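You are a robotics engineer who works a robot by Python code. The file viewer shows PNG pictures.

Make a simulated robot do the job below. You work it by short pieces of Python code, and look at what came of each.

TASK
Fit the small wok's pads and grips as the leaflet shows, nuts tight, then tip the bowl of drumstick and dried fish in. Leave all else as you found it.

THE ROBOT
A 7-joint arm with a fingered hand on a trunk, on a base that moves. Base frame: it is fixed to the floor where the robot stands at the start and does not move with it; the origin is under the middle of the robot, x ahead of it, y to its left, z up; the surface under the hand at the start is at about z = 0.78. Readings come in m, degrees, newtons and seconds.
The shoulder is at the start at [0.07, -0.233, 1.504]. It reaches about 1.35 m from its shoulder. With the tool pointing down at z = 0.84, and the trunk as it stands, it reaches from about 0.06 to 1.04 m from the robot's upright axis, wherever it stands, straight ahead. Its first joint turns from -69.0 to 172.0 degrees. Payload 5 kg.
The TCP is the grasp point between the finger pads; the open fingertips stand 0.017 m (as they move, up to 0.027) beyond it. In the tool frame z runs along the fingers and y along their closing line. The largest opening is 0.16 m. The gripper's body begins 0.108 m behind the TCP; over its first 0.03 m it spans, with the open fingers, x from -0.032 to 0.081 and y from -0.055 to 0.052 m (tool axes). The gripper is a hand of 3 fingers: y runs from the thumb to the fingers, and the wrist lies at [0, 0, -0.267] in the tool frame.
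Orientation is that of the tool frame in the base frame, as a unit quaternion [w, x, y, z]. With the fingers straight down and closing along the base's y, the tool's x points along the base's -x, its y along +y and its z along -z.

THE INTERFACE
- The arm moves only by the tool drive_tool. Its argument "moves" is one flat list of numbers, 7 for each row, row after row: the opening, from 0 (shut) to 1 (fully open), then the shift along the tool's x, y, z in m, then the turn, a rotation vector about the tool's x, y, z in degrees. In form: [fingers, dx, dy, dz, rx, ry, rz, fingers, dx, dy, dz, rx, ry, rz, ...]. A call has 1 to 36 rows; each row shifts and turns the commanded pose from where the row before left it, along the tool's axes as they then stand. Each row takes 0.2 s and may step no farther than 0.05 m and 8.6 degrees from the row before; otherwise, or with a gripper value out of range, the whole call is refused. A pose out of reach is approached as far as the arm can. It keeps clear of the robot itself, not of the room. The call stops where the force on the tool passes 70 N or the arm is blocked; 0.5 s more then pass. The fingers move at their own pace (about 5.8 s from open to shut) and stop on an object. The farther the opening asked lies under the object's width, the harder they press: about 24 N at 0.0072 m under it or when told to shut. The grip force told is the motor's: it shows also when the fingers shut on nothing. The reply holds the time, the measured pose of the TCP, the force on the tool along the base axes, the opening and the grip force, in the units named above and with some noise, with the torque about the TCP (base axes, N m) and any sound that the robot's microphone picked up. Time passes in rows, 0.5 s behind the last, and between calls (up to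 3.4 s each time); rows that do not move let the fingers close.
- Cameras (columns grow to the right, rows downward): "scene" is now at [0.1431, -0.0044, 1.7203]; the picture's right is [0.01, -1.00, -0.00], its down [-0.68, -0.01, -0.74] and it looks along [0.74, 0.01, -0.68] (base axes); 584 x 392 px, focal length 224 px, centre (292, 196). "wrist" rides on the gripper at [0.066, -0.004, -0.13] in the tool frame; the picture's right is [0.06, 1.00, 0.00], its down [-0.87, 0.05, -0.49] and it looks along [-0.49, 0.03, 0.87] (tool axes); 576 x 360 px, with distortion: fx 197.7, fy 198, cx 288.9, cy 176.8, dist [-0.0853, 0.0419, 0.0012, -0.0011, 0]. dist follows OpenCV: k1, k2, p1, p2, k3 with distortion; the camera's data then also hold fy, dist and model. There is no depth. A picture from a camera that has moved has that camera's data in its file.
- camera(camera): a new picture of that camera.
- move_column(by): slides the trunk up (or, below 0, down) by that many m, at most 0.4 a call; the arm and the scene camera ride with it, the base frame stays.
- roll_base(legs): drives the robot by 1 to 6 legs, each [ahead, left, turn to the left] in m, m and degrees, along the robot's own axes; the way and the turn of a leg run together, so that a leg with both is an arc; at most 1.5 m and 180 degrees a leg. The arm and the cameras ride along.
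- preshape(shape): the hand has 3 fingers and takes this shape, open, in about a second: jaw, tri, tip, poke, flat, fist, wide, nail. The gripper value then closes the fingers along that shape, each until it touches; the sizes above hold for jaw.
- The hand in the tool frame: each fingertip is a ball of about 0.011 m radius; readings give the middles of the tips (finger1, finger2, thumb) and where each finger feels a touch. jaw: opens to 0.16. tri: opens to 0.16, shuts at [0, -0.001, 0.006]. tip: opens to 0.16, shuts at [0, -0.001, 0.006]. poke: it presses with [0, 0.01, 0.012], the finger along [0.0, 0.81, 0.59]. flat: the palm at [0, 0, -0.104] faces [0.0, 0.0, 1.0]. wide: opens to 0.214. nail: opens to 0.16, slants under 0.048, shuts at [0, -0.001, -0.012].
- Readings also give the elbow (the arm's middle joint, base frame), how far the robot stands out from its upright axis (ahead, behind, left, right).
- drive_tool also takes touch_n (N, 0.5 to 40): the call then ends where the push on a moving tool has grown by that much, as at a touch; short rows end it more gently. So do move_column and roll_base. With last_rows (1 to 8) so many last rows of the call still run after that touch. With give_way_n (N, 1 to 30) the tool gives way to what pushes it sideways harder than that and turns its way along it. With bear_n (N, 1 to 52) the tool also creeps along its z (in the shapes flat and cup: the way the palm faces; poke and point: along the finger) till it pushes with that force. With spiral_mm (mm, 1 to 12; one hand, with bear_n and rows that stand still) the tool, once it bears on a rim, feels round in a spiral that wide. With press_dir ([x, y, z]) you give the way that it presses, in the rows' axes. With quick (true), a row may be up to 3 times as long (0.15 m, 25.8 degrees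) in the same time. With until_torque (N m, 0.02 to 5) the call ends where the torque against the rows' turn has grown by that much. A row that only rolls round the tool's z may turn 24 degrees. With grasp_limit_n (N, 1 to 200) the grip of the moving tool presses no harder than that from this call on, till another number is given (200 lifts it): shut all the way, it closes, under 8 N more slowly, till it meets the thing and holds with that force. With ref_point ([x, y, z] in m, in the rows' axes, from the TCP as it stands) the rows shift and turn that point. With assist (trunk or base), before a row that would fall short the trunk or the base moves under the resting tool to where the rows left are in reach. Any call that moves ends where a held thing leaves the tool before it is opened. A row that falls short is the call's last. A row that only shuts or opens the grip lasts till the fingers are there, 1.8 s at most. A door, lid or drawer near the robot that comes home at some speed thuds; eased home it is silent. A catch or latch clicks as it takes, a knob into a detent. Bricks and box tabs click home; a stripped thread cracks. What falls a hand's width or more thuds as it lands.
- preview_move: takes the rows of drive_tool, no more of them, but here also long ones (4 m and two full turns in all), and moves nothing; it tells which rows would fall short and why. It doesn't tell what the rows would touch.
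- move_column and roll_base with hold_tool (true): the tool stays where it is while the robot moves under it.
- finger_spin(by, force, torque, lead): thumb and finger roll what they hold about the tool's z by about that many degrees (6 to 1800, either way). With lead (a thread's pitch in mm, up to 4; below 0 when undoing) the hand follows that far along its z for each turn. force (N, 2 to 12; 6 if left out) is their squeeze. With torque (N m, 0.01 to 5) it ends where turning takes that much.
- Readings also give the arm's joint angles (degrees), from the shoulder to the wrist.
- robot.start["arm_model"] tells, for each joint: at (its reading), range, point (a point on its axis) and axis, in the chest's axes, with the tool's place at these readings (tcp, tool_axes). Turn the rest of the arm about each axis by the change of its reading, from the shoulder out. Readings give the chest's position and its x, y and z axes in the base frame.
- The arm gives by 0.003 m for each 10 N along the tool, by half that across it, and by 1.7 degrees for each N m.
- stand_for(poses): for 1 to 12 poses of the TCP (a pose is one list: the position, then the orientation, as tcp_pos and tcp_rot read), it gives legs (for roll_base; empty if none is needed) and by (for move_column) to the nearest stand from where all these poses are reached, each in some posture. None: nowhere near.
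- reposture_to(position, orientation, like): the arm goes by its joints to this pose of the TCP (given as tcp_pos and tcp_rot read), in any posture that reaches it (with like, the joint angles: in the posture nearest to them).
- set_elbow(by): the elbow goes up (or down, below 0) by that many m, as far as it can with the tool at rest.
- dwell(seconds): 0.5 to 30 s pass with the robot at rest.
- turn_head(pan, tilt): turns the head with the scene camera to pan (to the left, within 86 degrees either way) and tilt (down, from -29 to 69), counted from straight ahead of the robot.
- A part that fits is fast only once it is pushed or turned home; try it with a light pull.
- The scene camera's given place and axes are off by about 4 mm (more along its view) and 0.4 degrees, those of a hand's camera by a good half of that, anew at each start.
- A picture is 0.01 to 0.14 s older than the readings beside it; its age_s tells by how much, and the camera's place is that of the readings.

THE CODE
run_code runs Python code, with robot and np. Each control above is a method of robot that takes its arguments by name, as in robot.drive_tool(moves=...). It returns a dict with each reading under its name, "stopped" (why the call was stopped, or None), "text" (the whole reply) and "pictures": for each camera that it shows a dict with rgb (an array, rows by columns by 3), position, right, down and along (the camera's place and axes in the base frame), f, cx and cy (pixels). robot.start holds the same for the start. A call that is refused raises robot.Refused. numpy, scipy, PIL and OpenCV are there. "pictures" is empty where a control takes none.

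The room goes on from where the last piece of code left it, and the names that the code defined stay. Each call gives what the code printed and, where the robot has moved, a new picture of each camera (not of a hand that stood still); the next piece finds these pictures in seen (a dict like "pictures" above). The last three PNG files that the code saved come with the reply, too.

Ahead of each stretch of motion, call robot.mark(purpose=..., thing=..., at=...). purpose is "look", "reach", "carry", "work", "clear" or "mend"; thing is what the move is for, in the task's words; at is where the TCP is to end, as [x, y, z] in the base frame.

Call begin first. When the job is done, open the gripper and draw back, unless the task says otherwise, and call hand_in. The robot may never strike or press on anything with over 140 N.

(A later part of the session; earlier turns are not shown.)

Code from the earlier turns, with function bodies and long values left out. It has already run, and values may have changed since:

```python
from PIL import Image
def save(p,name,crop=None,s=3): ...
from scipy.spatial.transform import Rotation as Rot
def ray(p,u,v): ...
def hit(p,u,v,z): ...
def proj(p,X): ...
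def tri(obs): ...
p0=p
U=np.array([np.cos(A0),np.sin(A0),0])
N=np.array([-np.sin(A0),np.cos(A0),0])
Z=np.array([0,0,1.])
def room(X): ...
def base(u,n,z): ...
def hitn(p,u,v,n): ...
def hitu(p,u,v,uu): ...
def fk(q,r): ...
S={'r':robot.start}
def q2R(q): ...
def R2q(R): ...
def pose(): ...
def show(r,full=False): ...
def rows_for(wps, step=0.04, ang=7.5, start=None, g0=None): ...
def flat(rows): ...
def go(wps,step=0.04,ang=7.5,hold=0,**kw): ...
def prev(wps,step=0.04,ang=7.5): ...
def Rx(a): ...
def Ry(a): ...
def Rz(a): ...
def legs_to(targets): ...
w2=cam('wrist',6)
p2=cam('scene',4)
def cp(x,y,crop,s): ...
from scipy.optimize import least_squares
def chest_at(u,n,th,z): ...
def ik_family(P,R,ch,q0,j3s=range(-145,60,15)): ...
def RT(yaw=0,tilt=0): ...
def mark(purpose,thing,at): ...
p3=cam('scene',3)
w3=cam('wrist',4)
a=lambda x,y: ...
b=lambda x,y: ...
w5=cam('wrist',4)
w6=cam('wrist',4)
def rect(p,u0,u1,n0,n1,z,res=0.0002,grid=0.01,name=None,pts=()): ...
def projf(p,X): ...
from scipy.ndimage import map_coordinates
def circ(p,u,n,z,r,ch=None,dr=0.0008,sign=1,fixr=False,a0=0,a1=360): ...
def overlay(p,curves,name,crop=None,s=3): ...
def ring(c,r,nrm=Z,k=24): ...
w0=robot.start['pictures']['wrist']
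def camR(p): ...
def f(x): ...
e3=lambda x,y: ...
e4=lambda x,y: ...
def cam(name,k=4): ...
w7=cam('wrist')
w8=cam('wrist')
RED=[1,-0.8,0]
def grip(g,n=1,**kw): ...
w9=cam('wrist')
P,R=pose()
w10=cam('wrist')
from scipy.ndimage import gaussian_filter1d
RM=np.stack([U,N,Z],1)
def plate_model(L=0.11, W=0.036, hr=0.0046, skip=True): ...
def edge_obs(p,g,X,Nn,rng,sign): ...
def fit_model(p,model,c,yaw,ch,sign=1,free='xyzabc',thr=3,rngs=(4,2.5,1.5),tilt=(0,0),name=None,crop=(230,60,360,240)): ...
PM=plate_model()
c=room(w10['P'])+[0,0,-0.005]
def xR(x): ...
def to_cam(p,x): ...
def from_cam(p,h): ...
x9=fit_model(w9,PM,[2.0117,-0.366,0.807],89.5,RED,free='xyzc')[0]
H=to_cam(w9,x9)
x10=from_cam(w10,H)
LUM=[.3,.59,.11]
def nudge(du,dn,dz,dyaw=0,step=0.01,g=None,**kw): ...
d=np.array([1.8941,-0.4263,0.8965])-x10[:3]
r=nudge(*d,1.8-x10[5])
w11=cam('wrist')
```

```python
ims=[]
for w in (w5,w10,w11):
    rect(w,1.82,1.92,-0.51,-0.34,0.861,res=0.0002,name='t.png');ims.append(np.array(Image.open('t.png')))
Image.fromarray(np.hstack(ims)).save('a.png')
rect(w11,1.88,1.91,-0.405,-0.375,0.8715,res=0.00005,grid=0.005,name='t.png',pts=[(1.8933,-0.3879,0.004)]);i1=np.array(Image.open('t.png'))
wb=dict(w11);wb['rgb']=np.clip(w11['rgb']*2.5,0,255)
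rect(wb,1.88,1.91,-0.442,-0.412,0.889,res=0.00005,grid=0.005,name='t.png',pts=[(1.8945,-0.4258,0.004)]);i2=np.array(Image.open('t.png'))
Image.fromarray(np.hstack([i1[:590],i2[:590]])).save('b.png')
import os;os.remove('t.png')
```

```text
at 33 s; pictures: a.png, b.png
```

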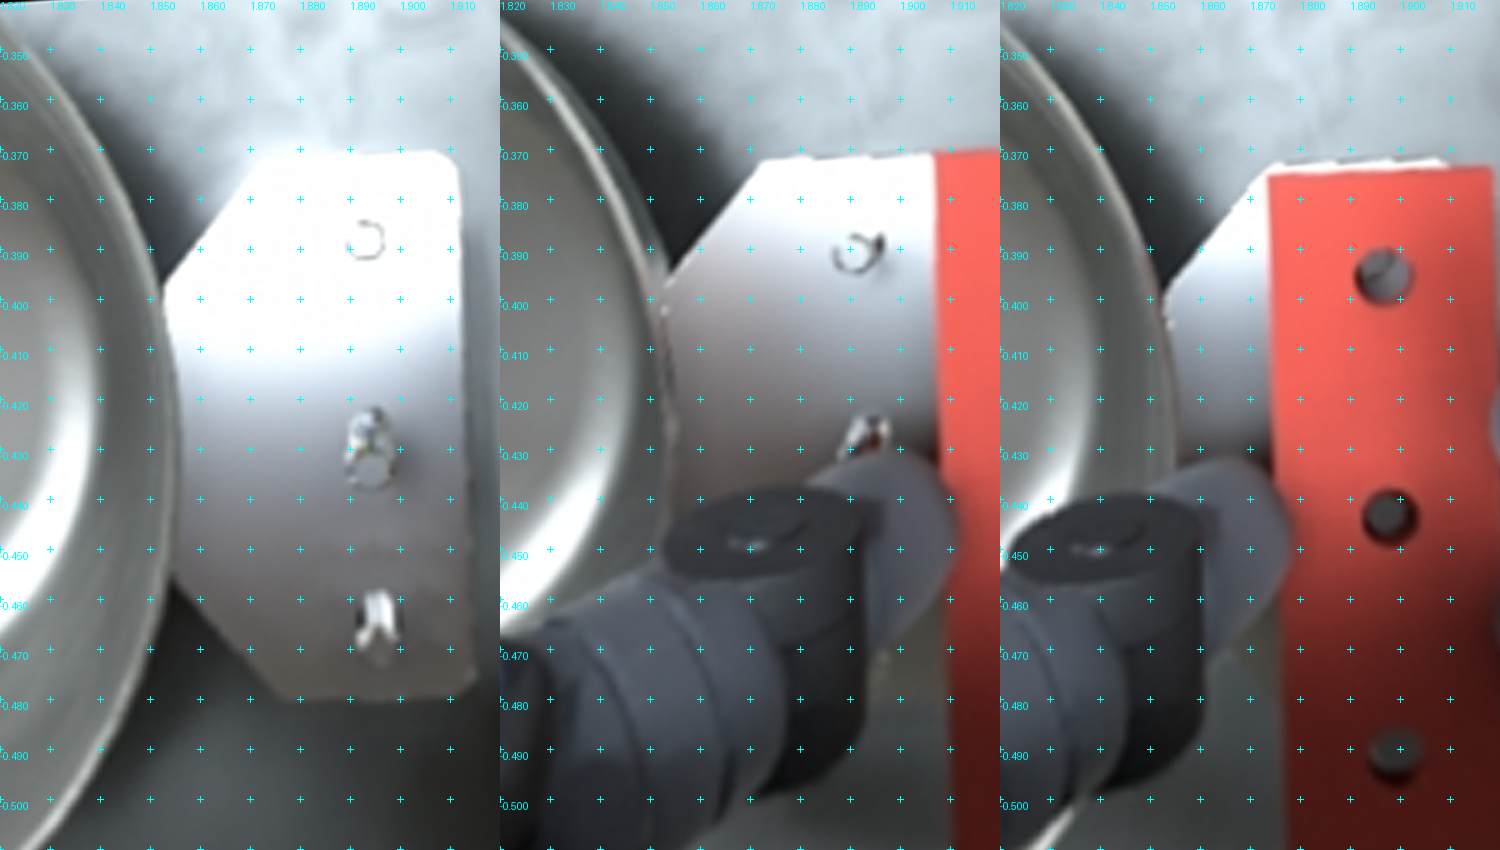

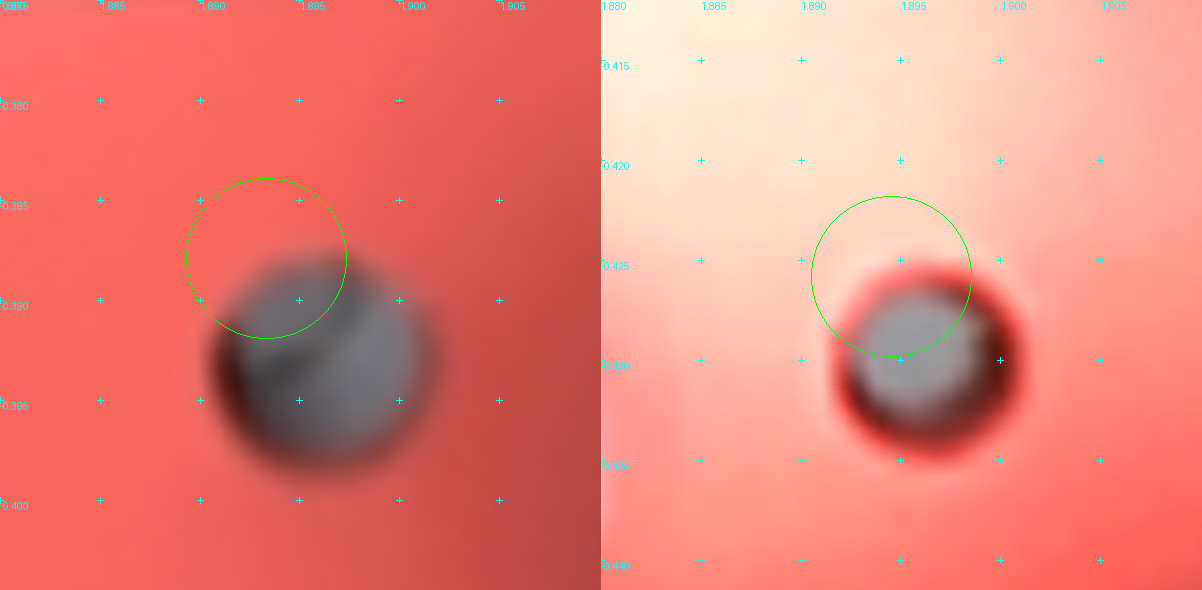

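```python
HE0=(np.mean([w['R'].T@(w['position']-w['P']) for w in (w0,w2,w3,w5,w6,w7,w8,w10,w11)],0),Rot.from_matrix([w['R'].T@camR(w) for w in (w0,w2,w3,w5,w6,w7,w8,w10,w11)]).mean().as_matrix())
print(HE0)
def tc(w,he=None):
    he=he or S.get('HE',HE0);q=dict(w);C=w['R']@he[1];q['position']=w['P']+w['R']@he[0];q['right'],q['down'],q['along']=C.T;return q
for w in (w5,w7,w8): print('padB',fit_model(tc(w),PM,[2.0117,-0.3764,0.807],89.5,RED,free='xyzc'))
for w in (w5,w6): print('padA',fit_model(tc(w),PM,[2.011,-0.452,0.807],89.5,RED,free='xyzc'))
for nm,w in (('w3',w3),('w5',w5),('w6',w6),('w7',w7),('w8',w8),('w10',w10),('w11',w11)):
    print(nm,'gB2',circ(w,2.0955,-0.3935,0.8105,0.0045,fixr=True)[0],circ(tc(w),2.0955,-0.3935,0.8105,0.0045,fixr=True)[0],'gB3',circ(w,2.0977,-0.4311,0.8105,0.0045,fixr=True)[0],circ(tc(w),2.0977,-0.4311,0.8105,0.0045,fixr=True)[0])
for nm,w in (('w3',w3),('w5',w5),('w6',w6),('w7',w7),('w8',w8)):
    print(nm,'pA1',circ(w,1.973,-0.4515,0.807,0.0045,RED,fixr=True)[0],circ(tc(w),1.973,-0.4515,0.807,0.0045,RED,fixr=True)[0])
```

```text
(array([ 0.0656, -0.0037, -0.1304]), array([[ 0.0626, -0.8693, -0.4903],
       [ 0.998 ,  0.0545,  0.0308],
       [-0.0001, -0.4913,  0.871 ]]))
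padB (array([ 2.0131, -0.3769,  0.8086,  0.    ,  0.    , 89.517 ]), 107, 0.1)
padB (array([ 2.011 , -0.3774,  0.8083,  0.    ,  0.    , 89.4584]), 107, 0.1)
padB (array([ 2.0112, -0.3764,  0.8079,  0.    ,  0.    , 89.3142]), 107, 0.1)
padA (array([ 2.0125, -0.4518,  0.8077,  0.    ,  0.    , 89.4337]), 99, 0.18)
padA (array([ 2.0109, -0.4513,  0.807 ,  0.    ,  0.    , 89.3941]), 107, 0.19)
w3 gB2 [ 2.0955 -0.3931  0.8105] [ 2.0934 -0.3921  0.8105] gB3 [ 2.0981 -0.4308  0.8105] [ 2.096  -0.4297  0.8105]
w5 gB2 [ 2.0949 -0.3936  0.8105] [ 2.0966 -0.3941  0.8105] gB3 [ 2.0973 -0.4312  0.8105] [ 2.099  -0.4319  0.8105]
w6 gB2 [ 2.0942 -0.3954  0.8105] [ 2.0945 -0.3935  0.8105] gB3 [ 2.0968 -0.4333  0.8105] [ 2.0971 -0.4315  0.8105]
w7 gB2 [ 2.0938 -0.3941  0.8105] [ 2.0944 -0.3949  0.8105] gB3 [ 2.0963 -0.4318  0.8105] [ 2.097  -0.4329  0.8105]
w8 gB2 [ 2.095  -0.3938  0.8105] [ 2.0942 -0.3939  0.8105] gB3 [ 2.0976 -0.4319  0.8105] [ 2.0966 -0.4319  0.8105]
w10 gB2 [ 2.0953 -0.3946  0.8105] [ 2.0965 -0.3964  0.8105] gB3 [ 2.0978 -0.4324  0.8105] [ 2.0989 -0.4343  0.8105]
w11 gB2 [ 2.0967 -0.3955  0.8105] [ 2.0951 -0.3951  0.8105] gB3 [ 2.0991 -0.4335  0.8105] [ 2.0976 -0.4328  0.8105]
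w3 pA1 [ 1.9747 -0.4506  0.807 ] [ 1.973  -0.4494  0.807 ]
w5 pA1 [ 1.9735 -0.451   0.807 ] [ 1.9746 -0.4516  0.807 ]
w6 pA1 [ 1.9728 -0.4522  0.807 ] [ 1.9727 -0.4508  0.807 ]
w7 pA1 [ 1.9726 -0.4514  0.807 ] [ 1.9723 -0.4525  0.807 ]
w8 pA1 [ 1.9727 -0.4516  0.807 ] [ 1.9724 -0.4512  0.807 ]
at 33 s; pictures: none, as the robot has not moved
```

```python
def seq(steps,g=None,hold=0,**kw):
    # steps: (du,dn,dz,dyaw,step) relative, room axes
    P,R=pose();W=[]
    for s in steps:
        P=P+base(*s[:3]);R=Rz(s[3])@R;W.append((P,R,g,s[4]))
    return go(W,hold=hold,**kw)
def lookear(w,u,n,name='b.png',gain=1.0,yaw=1.8):
    q=dict(w);q['rgb']=255*np.clip(w['rgb']/255.,0,1)**(1/gain)
    s,c=np.sin(np.radians(yaw)),np.cos(np.radians(yaw));ims=[]
    for k,z in ((1,0.8715),(0,0.889),(-1,0.8715)):
        uu,nn=u-k*.038*s,n+k*.038*c
        rect(q,uu-.012,uu+.012,nn-.012,nn+.012,z,res=0.00005,grid=0.004,name='/tmp/t.png',pts=[(uu,nn,0.004)]);ims.append(np.array(Image.open('/tmp/t.png'))[:478])
    Image.fromarray(np.hstack(ims)).save(name)
r=seq([(-0.0006,-0.0011,-0.001,0,0.001),(0,0,-0.009,0,0.001)],touch_n=1.5)
w12=cam('wrist');save(w12,'a.png',crop=(230,70,360,230),s=7);x=from_cam(w12,H);print(x);lookear(w12,*x[:2],gain=1.5)
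```

```text
t: 35.5 | tcp_pos: [1.9219, 0.2617, 0.8956] | tcp_rot: [-0.002, 0.557, 0.83, -0.002] | force: [0.4, 0.0, -0.2] | wrist_torque: [-0.01, 0.01, -0.03] | width: 0.0322 | gripper_force: 8.3 | shape: tip | touch: [[0.0142, 0.0193, 0.0079], [-0.0155, 0.0191, 0.0084], [-0.0001, -0.0162, 0.0083]] | joint angles: [83.8, 13.9, -111.6, 90.4, -67.2, -6.5, 74.7] | joints allow a turn about the tool's z of: [100.0, -260.0] | robot x, y, heading: [1.6294, 0.9255, -69.8] | stopped in row 9: the force on the tool changed by as much as was asked; the commanded pose now lies on the row's line, as far along as the tool got
room tcp [ 1.8918 -0.4279  0.8956] elbow [ 1.5187 -0.3221  1.4299] stopped stopped in row 9: the force on the tool changed by as much as was asked; the commanded pose now lies on the row's line, as far along as the tool got
[ 1.8945 -0.4285  0.8925  0.1088  0.3614  1.7658]
at 36 s; pictures: scene, wrist, a.png, t.png, b.png
```

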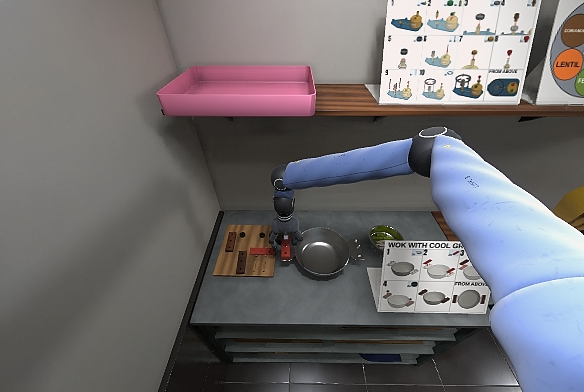

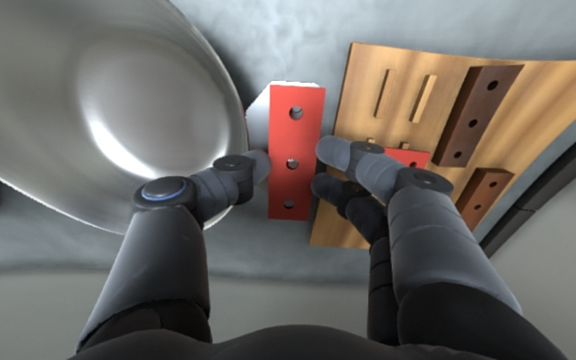

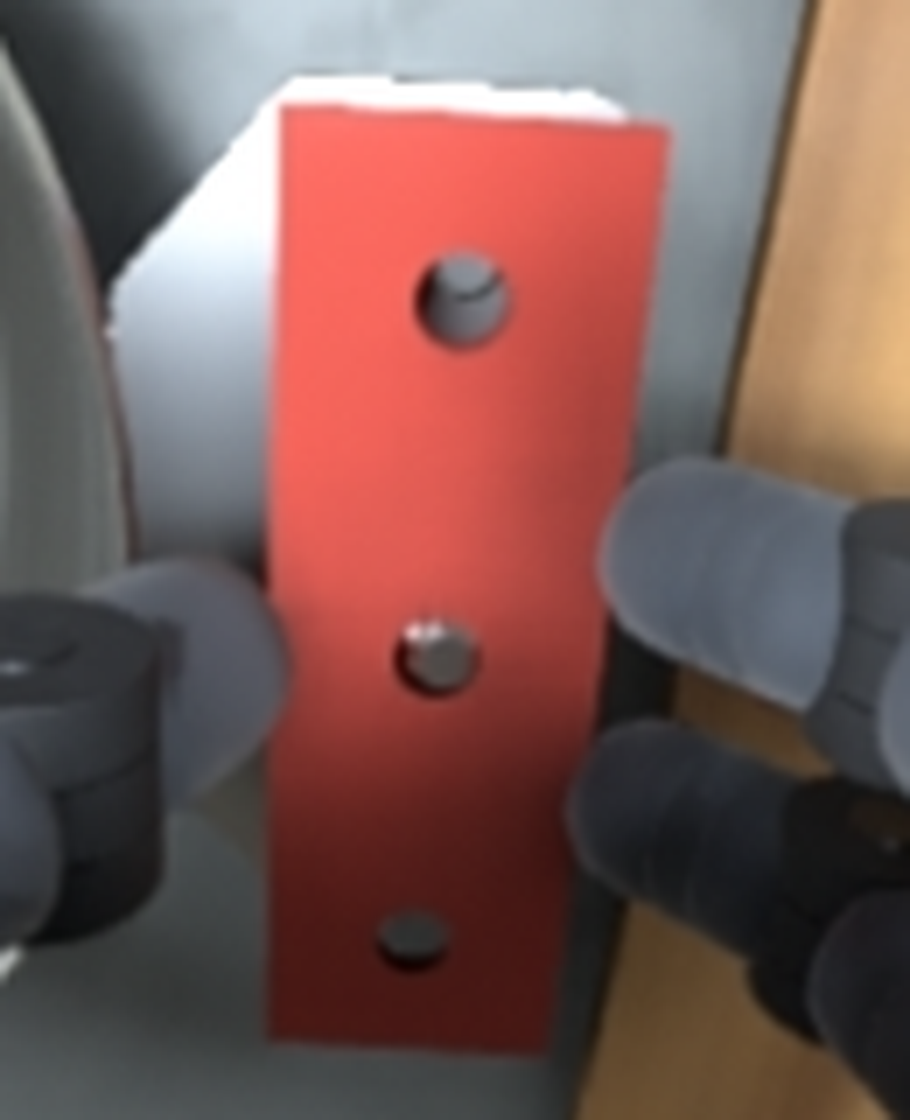

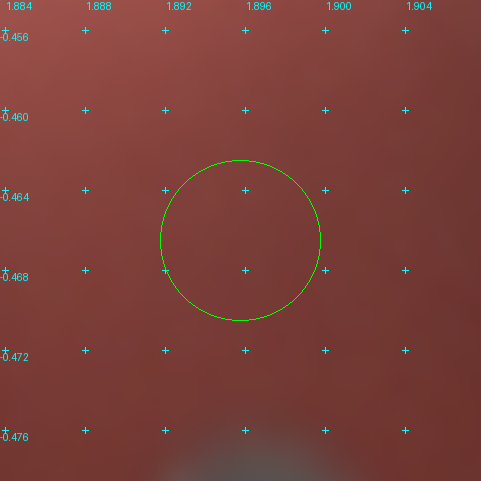

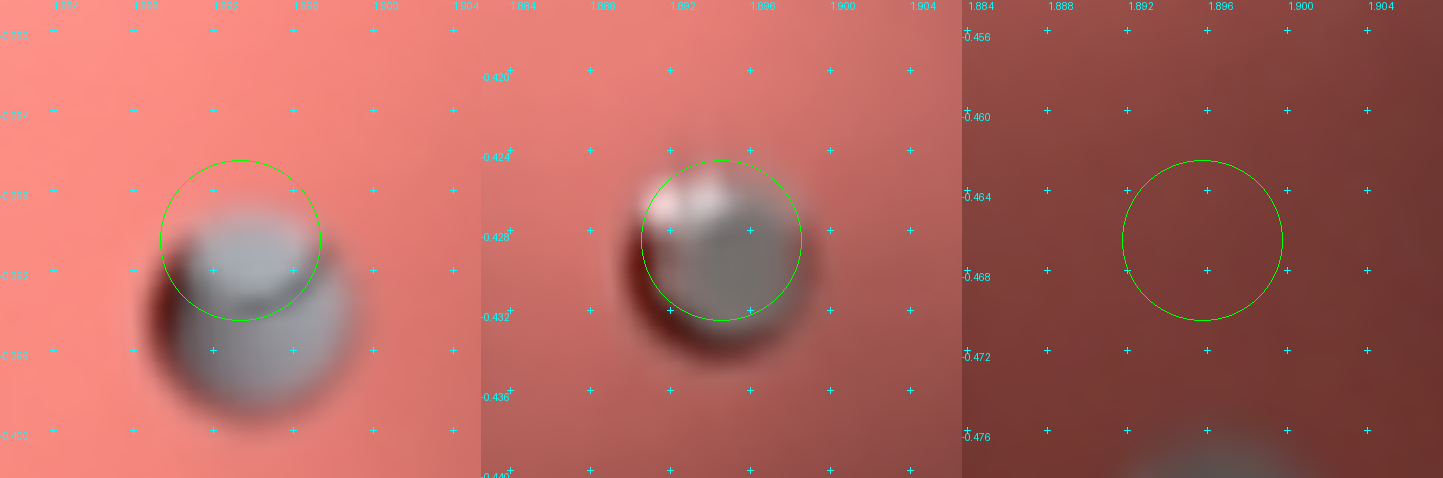

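```python
import io
_rect=rect
def rect_im(p,*a,**k):
    b=io.BytesIO();b.name='x.bmp';_rect(p,*a,name=b,**k);b.seek(0);return np.array(Image.open(b))
def lookear(w,u,n,name='b.png',gain=1.0,yaw=1.8,zs=(0.8725,0.890,0.8725)):
    q=dict(w);q['rgb']=255*np.clip(w['rgb']/255.,0,1)**(1/gain)
    s,c=np.sin(np.radians(yaw)),np.cos(np.radians(yaw));ims=[]
    for k,z in zip((1,0,-1),zs):
        uu,nn=u-k*.038*s,n+k*.038*c
        ims.append(rect_im(q,uu-.012,uu+.012,nn-.012,nn+.012,z,res=0.00005,grid=0.004,pts=[(uu,nn,0.004)])[:478])
    Image.fromarray(np.hstack(ims)).save(name)
r=seq([(0.0007,0.0002,0,0,0.001),(0,0,-0.009,0,0.001)],touch_n=2)
w13=cam('wrist');save(w13,'a.png',crop=(230,70,360,230),s=7);x=from_cam(w13,H);print(x)
x=fit_model(w13,PM,x[:3],x[5],RED,free='xyzc')[0];print(x);lookear(w13,*x[:2],gain=1.5,yaw=x[5])
```

```text
t: 38.0 | tcp_pos: [1.9233, 0.2628, 0.8888] | tcp_rot: [-0.002, 0.557, 0.83, -0.002] | force: [-0.4, 0.5, -0.8] | wrist_torque: [0.05, -0.01, -0.02] | width: 0.0322 | gripper_force: 8.2 | shape: tip | touch: [[0.0151, 0.0192, 0.0083], [-0.0149, 0.0192, 0.0079], [0.0001, -0.0166, 0.0077]] | joint angles: [83.4, 13.7, -111.7, 89.8, -67.0, -6.7, 74.4] | joints allow a turn about the tool's z of: [100.0, -260.0] | robot x, y, heading: [1.6293, 0.9255, -69.8] | stopped in row 10: the force on the tool changed by as much as was asked; the commanded pose now lies on the row's line, as far along as the tool got
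room tcp [ 1.8935 -0.4274  0.8888] elbow [ 1.519  -0.3213  1.4255] stopped stopped in row 10: the force on the tool changed by as much as was asked; the commanded pose now lies on the row's line, as far along as the tool got
[ 1.896  -0.427   0.8852  0.1684  0.2626  1.7884]
[ 1.8955 -0.4268  0.8849  0.      0.      1.858 ]
at 38 s; pictures: scene, wrist, a.png, b.png
```

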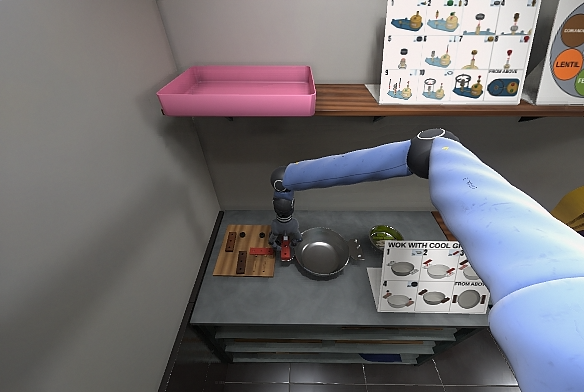

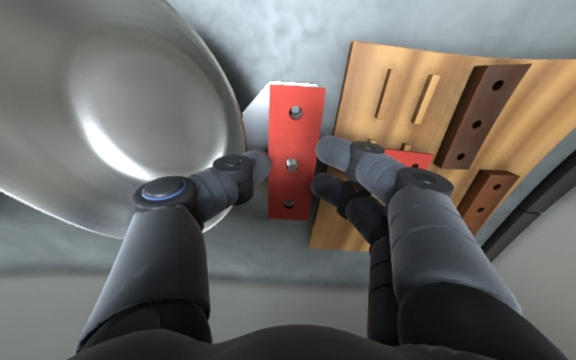

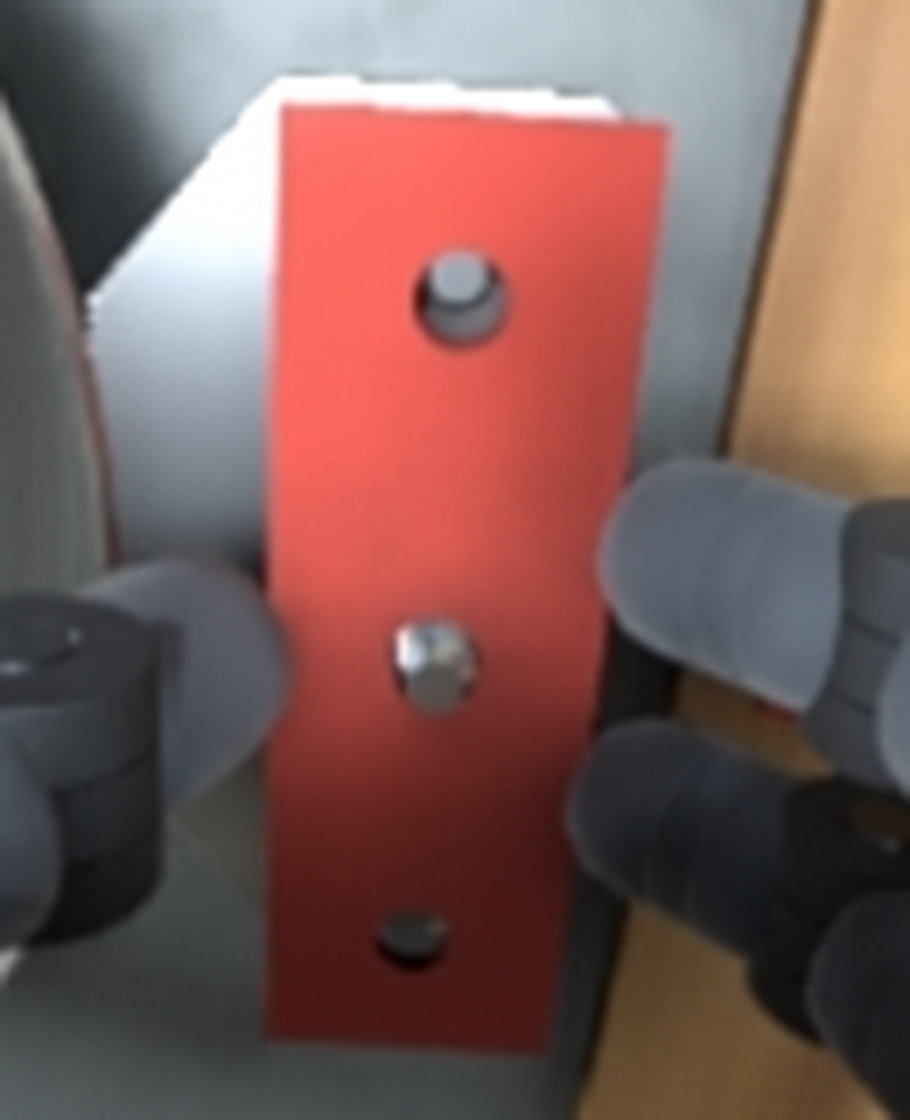

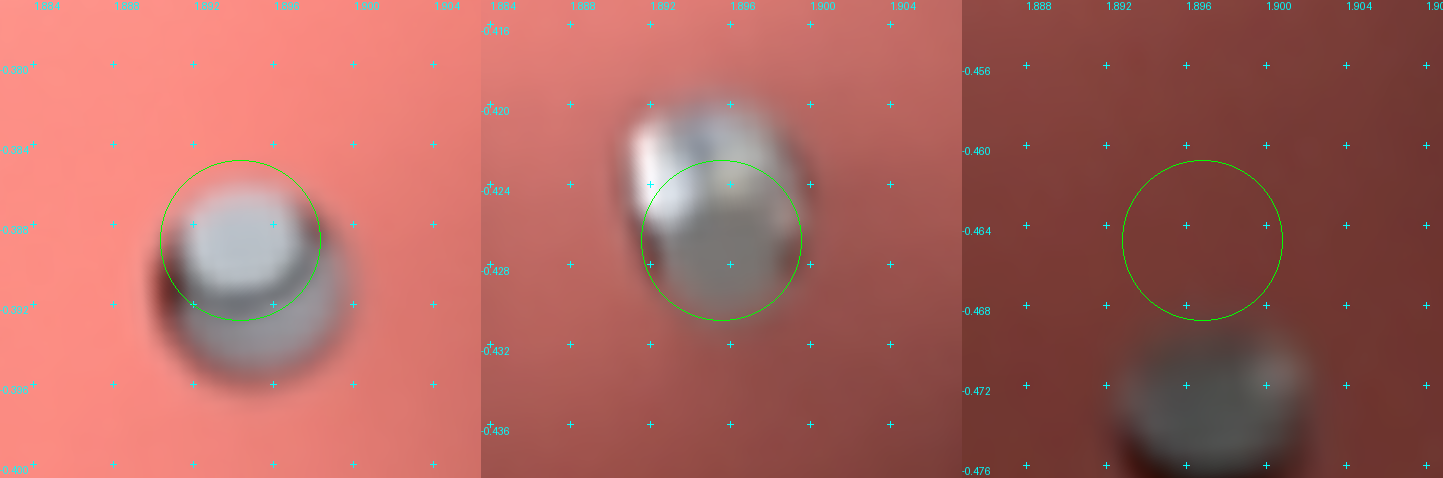

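```python
r=seq([(0,0,-0.006,0,0.002),(0,0,-0.007,0,0.001)],touch_n=3)
w14=cam('wrist');save(w14,'a.png',crop=(230,70,360,230),s=7);x=from_cam(w14,H);print(x)
x=fit_model(w14,PM,x[:3],x[5],RED,free='xyzc')[0];print(x);lookear(w14,*x[:2],gain=1.5,yaw=x[5])
```

```text
t: 41.0 | tcp_pos: [1.9224, 0.2606, 0.8774] | tcp_rot: [-0.002, 0.557, 0.83, -0.002] | force: [0.1, 0.3, -1.4] | wrist_torque: [0.01, 0.02, -0.02] | width: 0.0323 | gripper_force: 7.4 | shape: tip | touch: [[0.0149, 0.0193, 0.0086], [-0.0156, 0.0186, 0.0075], [-0.0003, -0.0174, 0.0076]] | joint angles: [82.5, 13.6, -112.0, 89.1, -66.5, -7.3, 73.7] | joints allow a turn about the tool's z of: [100.0, -260.0] | robot x, y, heading: [1.6294, 0.9255, -69.8]
room tcp [ 1.8919 -0.4291  0.8774] elbow [ 1.5218 -0.3177  1.4161] stopped None
[ 1.8953 -0.4277  0.8727  0.0436  0.3005  1.8183]
[ 1.8947 -0.4273  0.8732  0.      0.      1.8372]
at 41 s; pictures: scene, wrist, a.png, b.png
```

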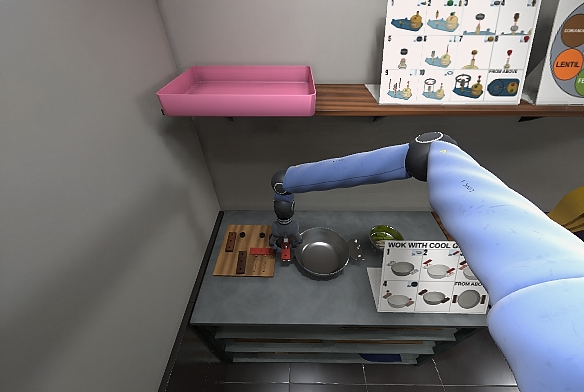

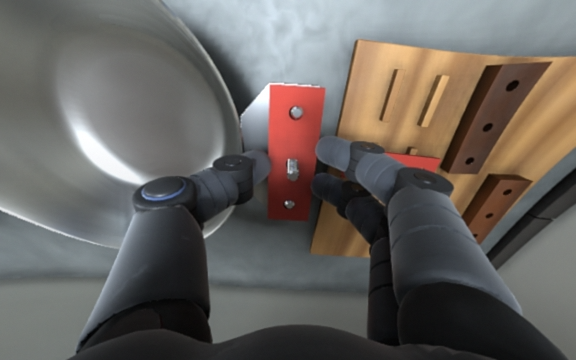

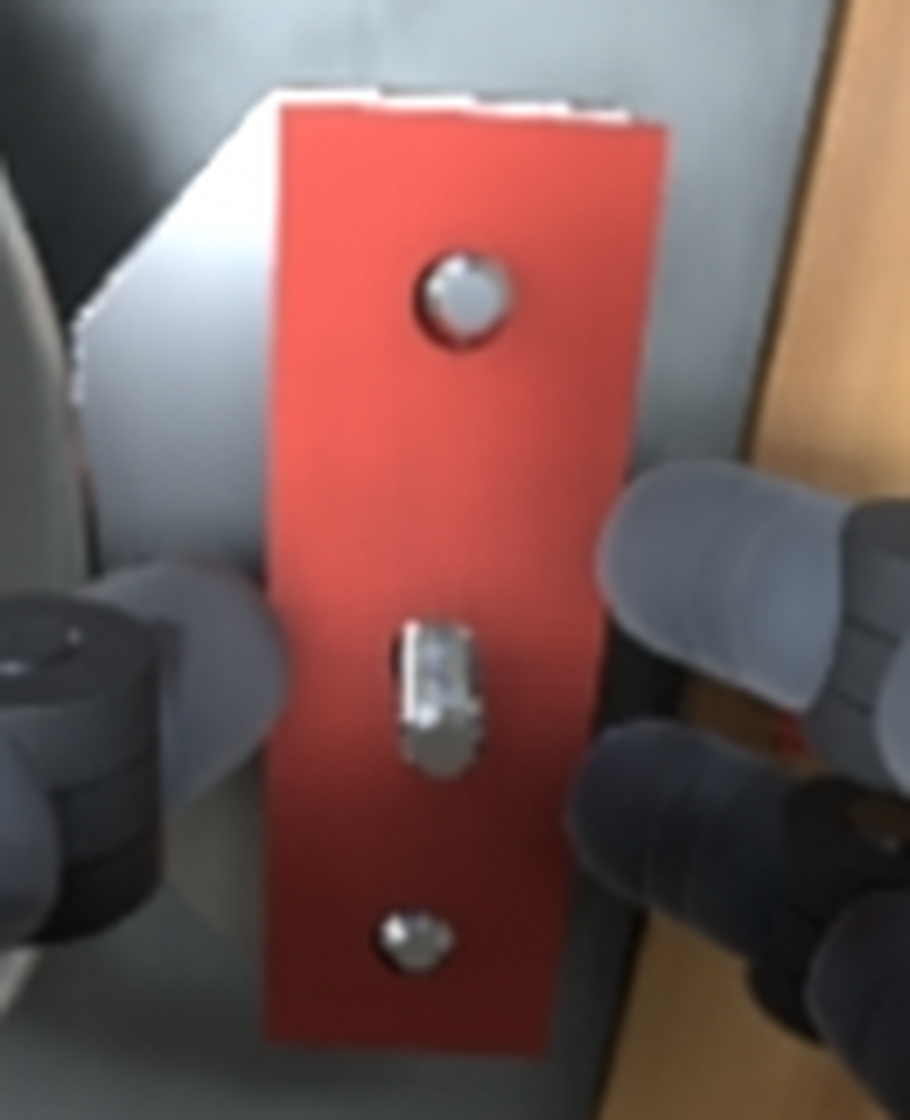

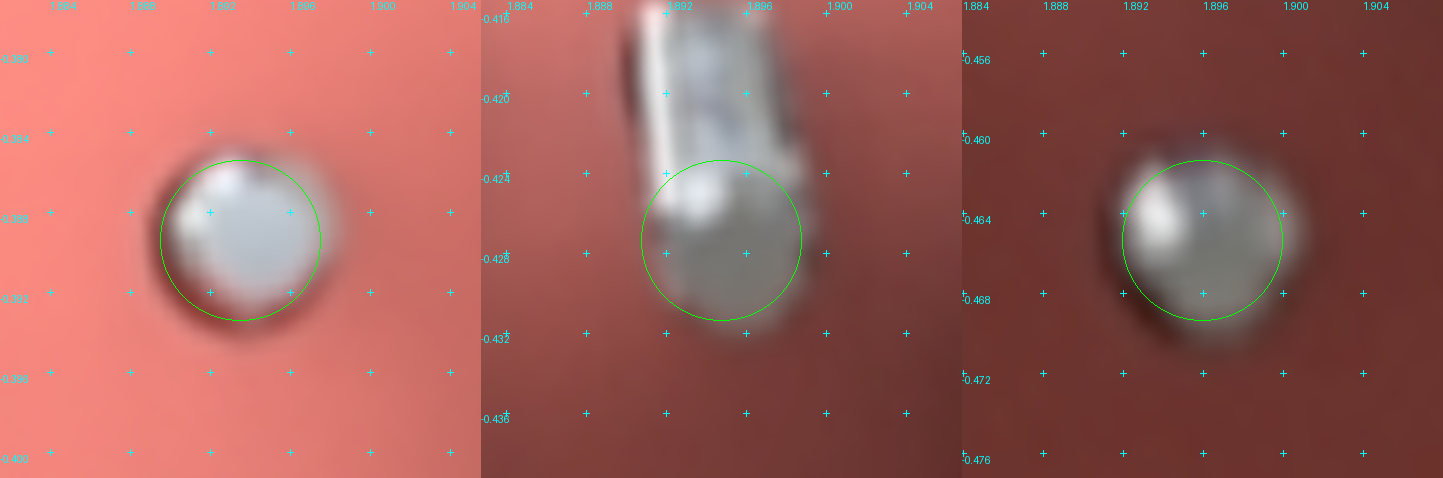

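```python
P,R=pose()
mark("clear","pad",P+[0,0,0.04])
r=go([(None,None,0.32),(P+[0,0,0.04],None,0.32,0.015)])
w15=cam('wrist');save(w15,'a.png',crop=(210,40,380,230),s=6)
print(fit_model(w15,PM,[1.8947,-0.4268,0.866],1.8,RED))
print(fit_model(w15,PM,[1.8947,-0.4268,0.866],1.8,RED,free='xyzc'))
```

```text
t: 43.1 | tcp_pos: [1.9226, 0.2621, 0.9173] | tcp_rot: [0.0, 0.557, 0.83, -0.001] | force: [-0.4, -0.6, -0.3] | wrist_torque: [-0.02, 0.02, 0.01] | width: 0.0513 | gripper_force: 0.1 | shape: tip | joint angles: [84.7, 14.6, -110.1, 91.8, -68.8, -6.2, 75.3] | joints allow a turn about the tool's z of: [100.0, -260.0] | robot x, y, heading: [1.6293, 0.9255, -69.8]
room tcp [ 1.8926 -0.4278  0.9173] elbow [ 1.5125 -0.3232  1.4405] stopped None
(array([ 1.8957, -0.4278,  0.8657,  0.5975,  0.147 ,  1.72  ]), 99, 0.19)
(array([ 1.8957, -0.4279,  0.8652,  0.    ,  0.    ,  1.6737]), 99, 0.17)
at 43 s; pictures: scene, wrist, a.png
```

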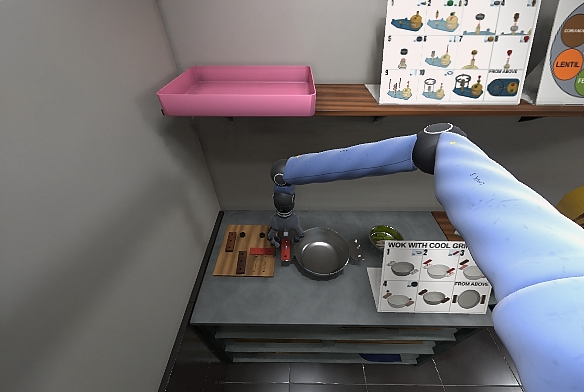

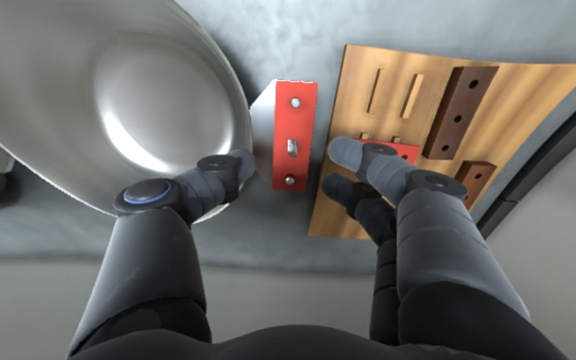

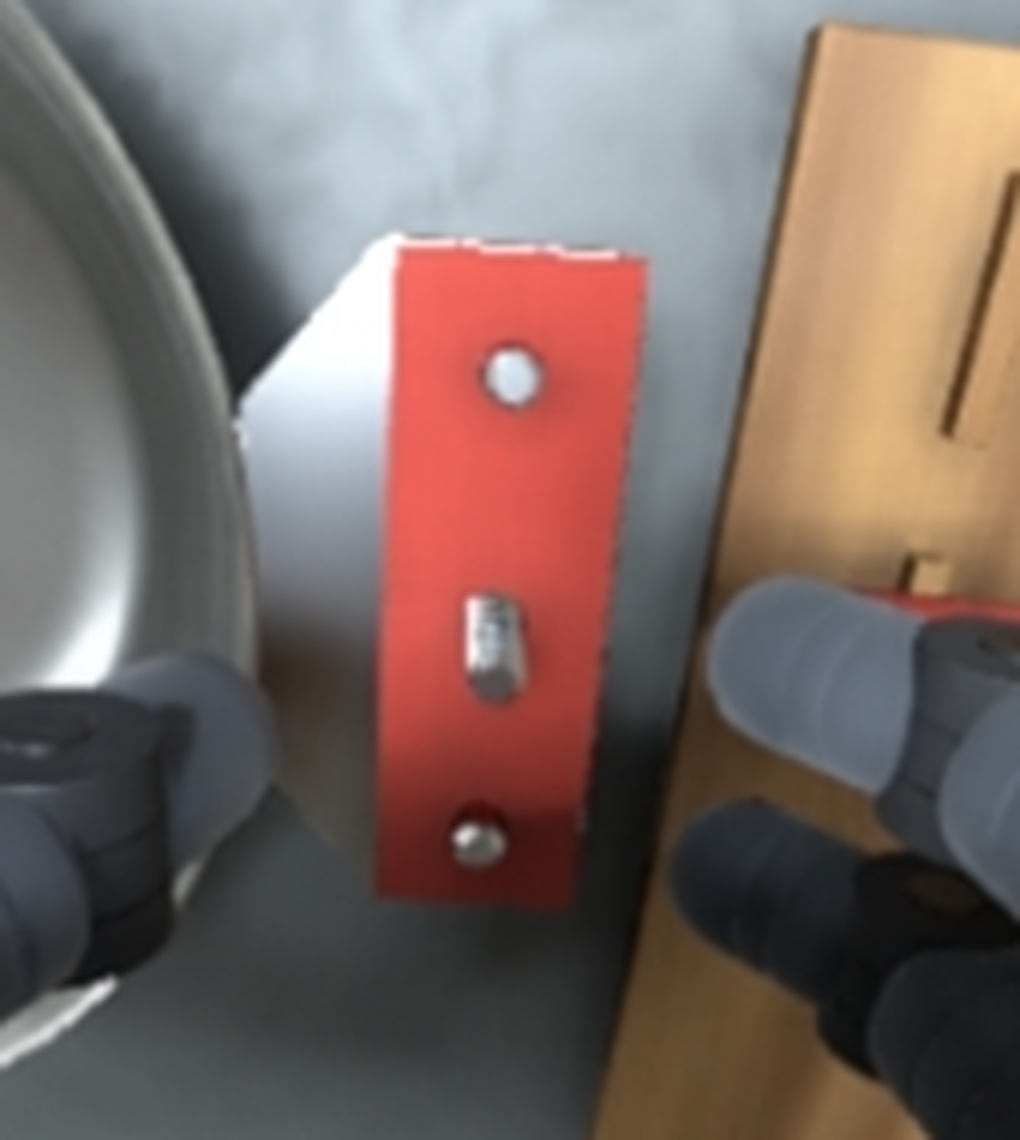

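```python
from scipy.interpolate import PchipInterpolator
def yaw_of(R):
    y=RM.T@R[:,1];return np.degrees(np.arctan2(y[1],y[0]))
def flow_w(pts,g=None,step=0.03,ang=7.0):
    # pts: (u,n,z,yaw) of the upright tool; a smooth curve through them
    P,R=pose();y0=yaw_of(R);y0+=360*round((pts[0][3]-y0)/360)
    Q=np.array([[*room(P),y0]]+[list(p) for p in pts],float)
    cost=lambda D:np.maximum(np.linalg.norm(D[:,:3],axis=1)/step,np.abs(D[:,3])/ang)
    t=np.r_[0,np.cumsum(cost(np.diff(Q,axis=0)))];C=PchipInterpolator(t,Q)
    tt=np.linspace(0,t[-1],400);s=np.r_[0,np.cumsum(cost(np.diff(C(tt),axis=0)))]
    n=int(np.ceil(s[-1]))+1
    wts=np.ones(n);wts[0]=wts[-1]=0.5
    ss=np.cumsum(wts)/wts.sum()*s[-1]
    return [(base(*q[:3]),RT(q[3]),g,0.049) for q in C(np.interp(ss,s,tt))]
def flow(pts,g=None,step=0.03,ang=7.0,**kw): return go(flow_w(pts,g,step,ang),ang=8.5,**kw)
mark("reach","pad",base(2.0112,-0.4495,0.8125))
r=flow([(1.965,-0.44,0.912,48),(2.0112,-0.4495,0.835,89.4)],g=0.32)
w16=cam('wrist');print(fit_model(w16,PM,[2.011,-0.452,0.807],89.5,RED,free='xyzc'),fit_model(tc(w16),PM,[2.011,-0.452,0.807],89.5,RED,free='xyzc'));print(r['fingertips'])
```

```text
t: 46.4 | tcp_pos: [2.0406, 0.2834, 0.835] | tcp_rot: [0.0, -0.172, 0.985, 0.003] | force: [0.2, 0.0, 0.2] | wrist_torque: [0.02, 0.03, -0.05] | width: 0.0516 | gripper_force: 0.1 | shape: tip | joint angles: [86.5, -3.3, -126.6, 75.8, -53.7, 4.9, -7.5] | joints allow a turn about the tool's z of: [200.0, -170.0] | robot x, y, heading: [1.6293, 0.9255, -69.8]
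room tcp [ 2.0106 -0.4492  0.835 ] elbow [ 1.6807 -0.3299  1.4467] stopped None
(array([ 2.0113, -0.4525,  0.8068,  0.    ,  0.    , 89.4148]), 107, 0.12) (array([ 2.0109, -0.4511,  0.8069,  0.    ,  0.    , 89.4274]), 107, 0.16)
[[0.0147, 0.037, 0.0069], [-0.0146, 0.0366, 0.0049], [-0.0005, -0.0378, 0.0051]]
at 46 s; pictures: scene, wrist
```

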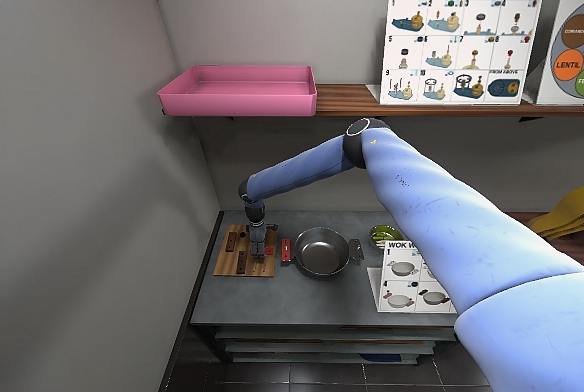

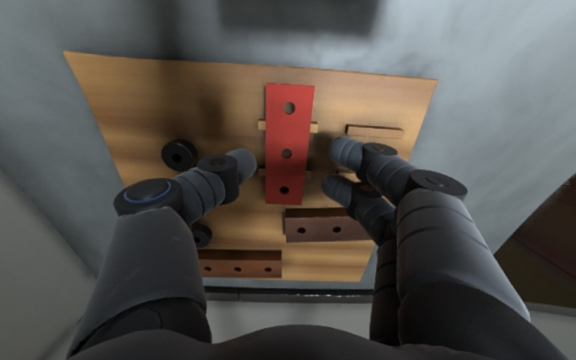

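```python
r=go([(base(2.0112,-0.4495,0.8125),RT(89.4),0.32,0.005)],touch_n=4)
if not r['stopped']:
    r=seq([(0,0.0045,0,0,0.0015)],g=0.0,hold=3,grasp_limit_n=8)
w17=cam('wrist');save(w17,'a.png',crop=(150,40,450,270),s=4.5)
print(fit_model(w17,PM,[2.011,-0.444,0.807],89.5,RED))
```

```text
t: 47.8 | tcp_pos: [2.0427, 0.2819, 0.8131] | tcp_rot: [0.002, -0.171, 0.985, -0.002] | force: [0.5, -0.1, -1.0] | wrist_torque: [0.01, 0.04, 0.0] | width: 0.0516 | gripper_force: 0.0 | shape: tip | joint angles: [84.7, -3.9, -127.3, 73.8, -52.8, 4.1, -8.3] | joints allow a turn about the tool's z of: [200.0, -170.0] | robot x, y, heading: [1.6293, 0.9255, -69.8]
room tcp [ 2.0121 -0.4513  0.8131] elbow [ 1.6873 -0.3263  1.4306] stopped None
t: 49.3 | tcp_pos: [2.0404, 0.2854, 0.8124] | tcp_rot: [0.002, -0.171, 0.985, -0.002] | force: [0.3, -0.5, 0.6] | mean force: [-0.2, 0.19, 0.54] | wrist_torque: [0.0, 0.0, 0.01] | width: 0.0325 | gripper_force: 8.6 | shape: tip | touch: [[0.0149, 0.0178, 0.0075], [-0.0151, 0.0193, 0.0085], [0.0005, -0.0181, 0.0083]] | joint angles: [84.8, -3.7, -127.2, 74.6, -52.9, 3.6, -7.9] | joints allow a turn about the tool's z of: [200.0, -170.0] | robot x, y, heading: [1.6293, 0.9255, -69.8]
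room tcp [ 2.0111 -0.4472  0.8124] elbow [ 1.6834 -0.3251  1.4317] stopped None
(array([ 2.0106, -0.4445,  0.8077,  3.9877,  0.1678, 90.2417]), 107, 0.15)
at 49 s; pictures: scene, wrist, a.png
```

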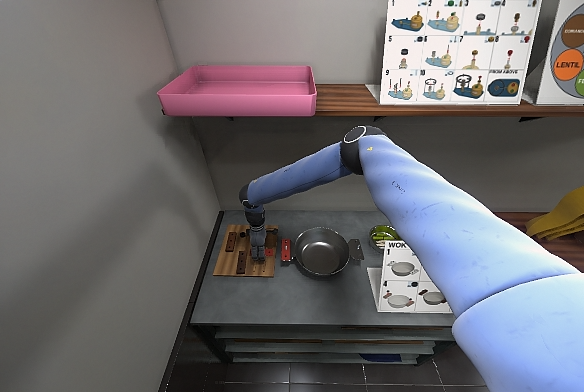

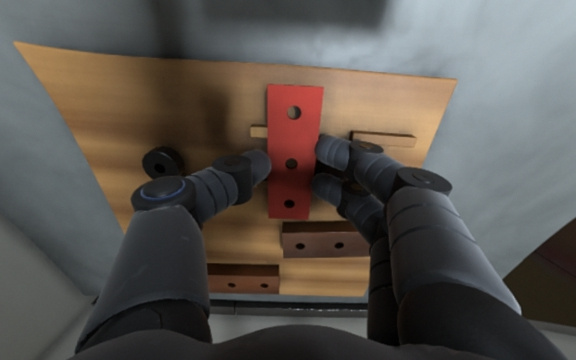

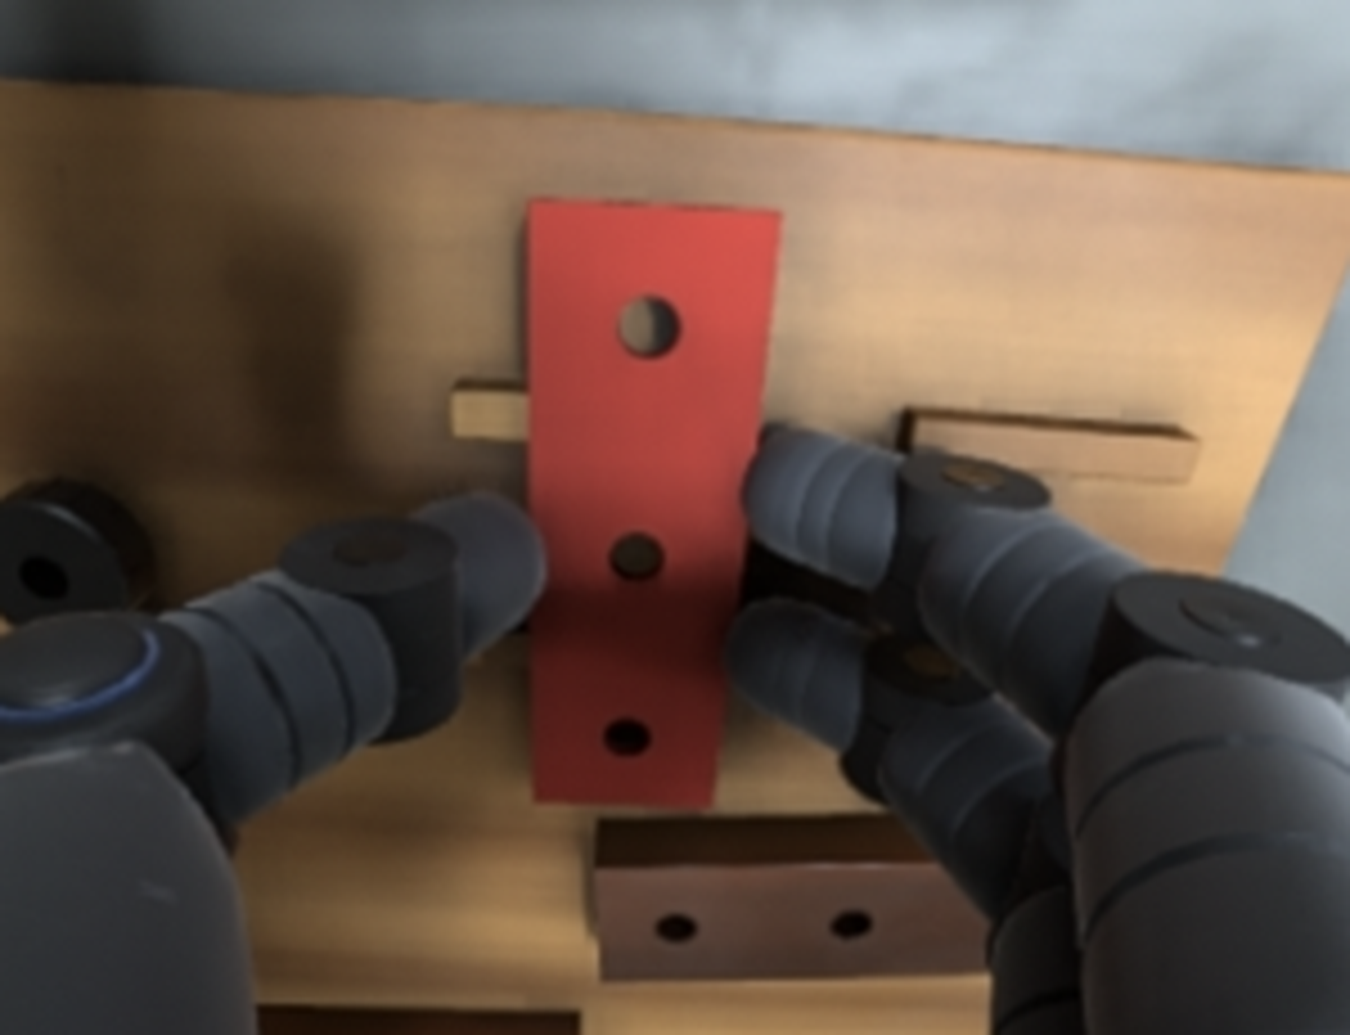

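```python
e3r=lambda x,y:cp(x,y,(190,75),14)
print([room(hit(w3,*e3r(*q),z)) for q,z in (((318,350),.8715),((398,670),.889),((500,715),.8715))])
print('leaflet corner',room(tri([(p2,*cp(1053,199,(140,185),7)),(p3,*cp(968,603,(0,0),2.5)),(w3,*cp(0,0,(127,191),1)),(p0,661/2.5,313/2.5)])[0]),room(hit(w3,106,0,0.79)),room(hit(p3,*cp(946,778,(0,0),2.5),0.785)))
mark("carry","pad",base(1.570,-0.437,0.878))
P,R=pose();c=room(P)
r=go([(P+[0,0,0.016],None,None,0.008)])
r=flow([(c[0]-0.005,c[1],0.885,82),(1.93,-0.45,0.93,62),(1.76,-0.455,0.93,25),(1.615,-0.458,0.912,1.8)])
w18=cam('wrist');save(w18,'a.png',crop=(150,20,450,250),s=4.5)
```

```text
[array([ 1.569 , -0.3958,  0.8715]), array([ 1.5702, -0.434 ,  0.889 ]), array([ 1.5707, -0.4709,  0.8715])]
leaflet corner [ 1.5221 -0.3475  1.0494] [ 1.4429 -0.3137  0.79  ] [ 1.5212 -0.1994  0.785 ]
t: 50.2 | tcp_pos: [2.039, 0.2866, 0.8289] | tcp_rot: [0.002, -0.171, 0.985, -0.002] | force: [0.4, 0.3, -0.7] | wrist_torque: [0.03, 0.02, -0.02] | width: 0.0317 | gripper_force: 7.9 | shape: tip | touch: [[0.0153, 0.0176, 0.0078], [-0.0151, 0.0182, 0.0088], [-0.0005, -0.0177, 0.0085]] | joint angles: [85.8, -3.1, -126.4, 76.0, -53.6, 3.6, -7.4] | joints allow a turn about the tool's z of: [200.0, -170.0] | robot x, y, heading: [1.6293, 0.9255, -69.8]
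room tcp [ 2.0102 -0.4456  0.8289] elbow [ 1.6808 -0.3292  1.4419] stopped None
t: 54.0 | tcp_pos: [1.675, 0.1354, 0.9138] | tcp_rot: [-0.001, 0.556, 0.831, -0.002] | force: [0.1, 0.1, -0.7] | wrist_torque: [0.03, -0.01, 0.02] | width: 0.0323 | gripper_force: 7.7 | shape: tip | touch: [[0.0155, 0.0185, 0.0084], [-0.0153, 0.0183, 0.008], [-0.0004, -0.0184, 0.0087]] | joint angles: [89.3, 36.4, -117.6, 96.1, -62.5, -4.1, 57.0] | joints allow a turn about the tool's z of: [120.0, -240.0] | robot x, y, heading: [1.6293, 0.9255, -69.8]
room tcp [ 1.6163 -0.4598  0.9138] elbow [ 1.3146 -0.245   1.4799] stopped None
at 54 s; pictures: scene, wrist, a.png
```

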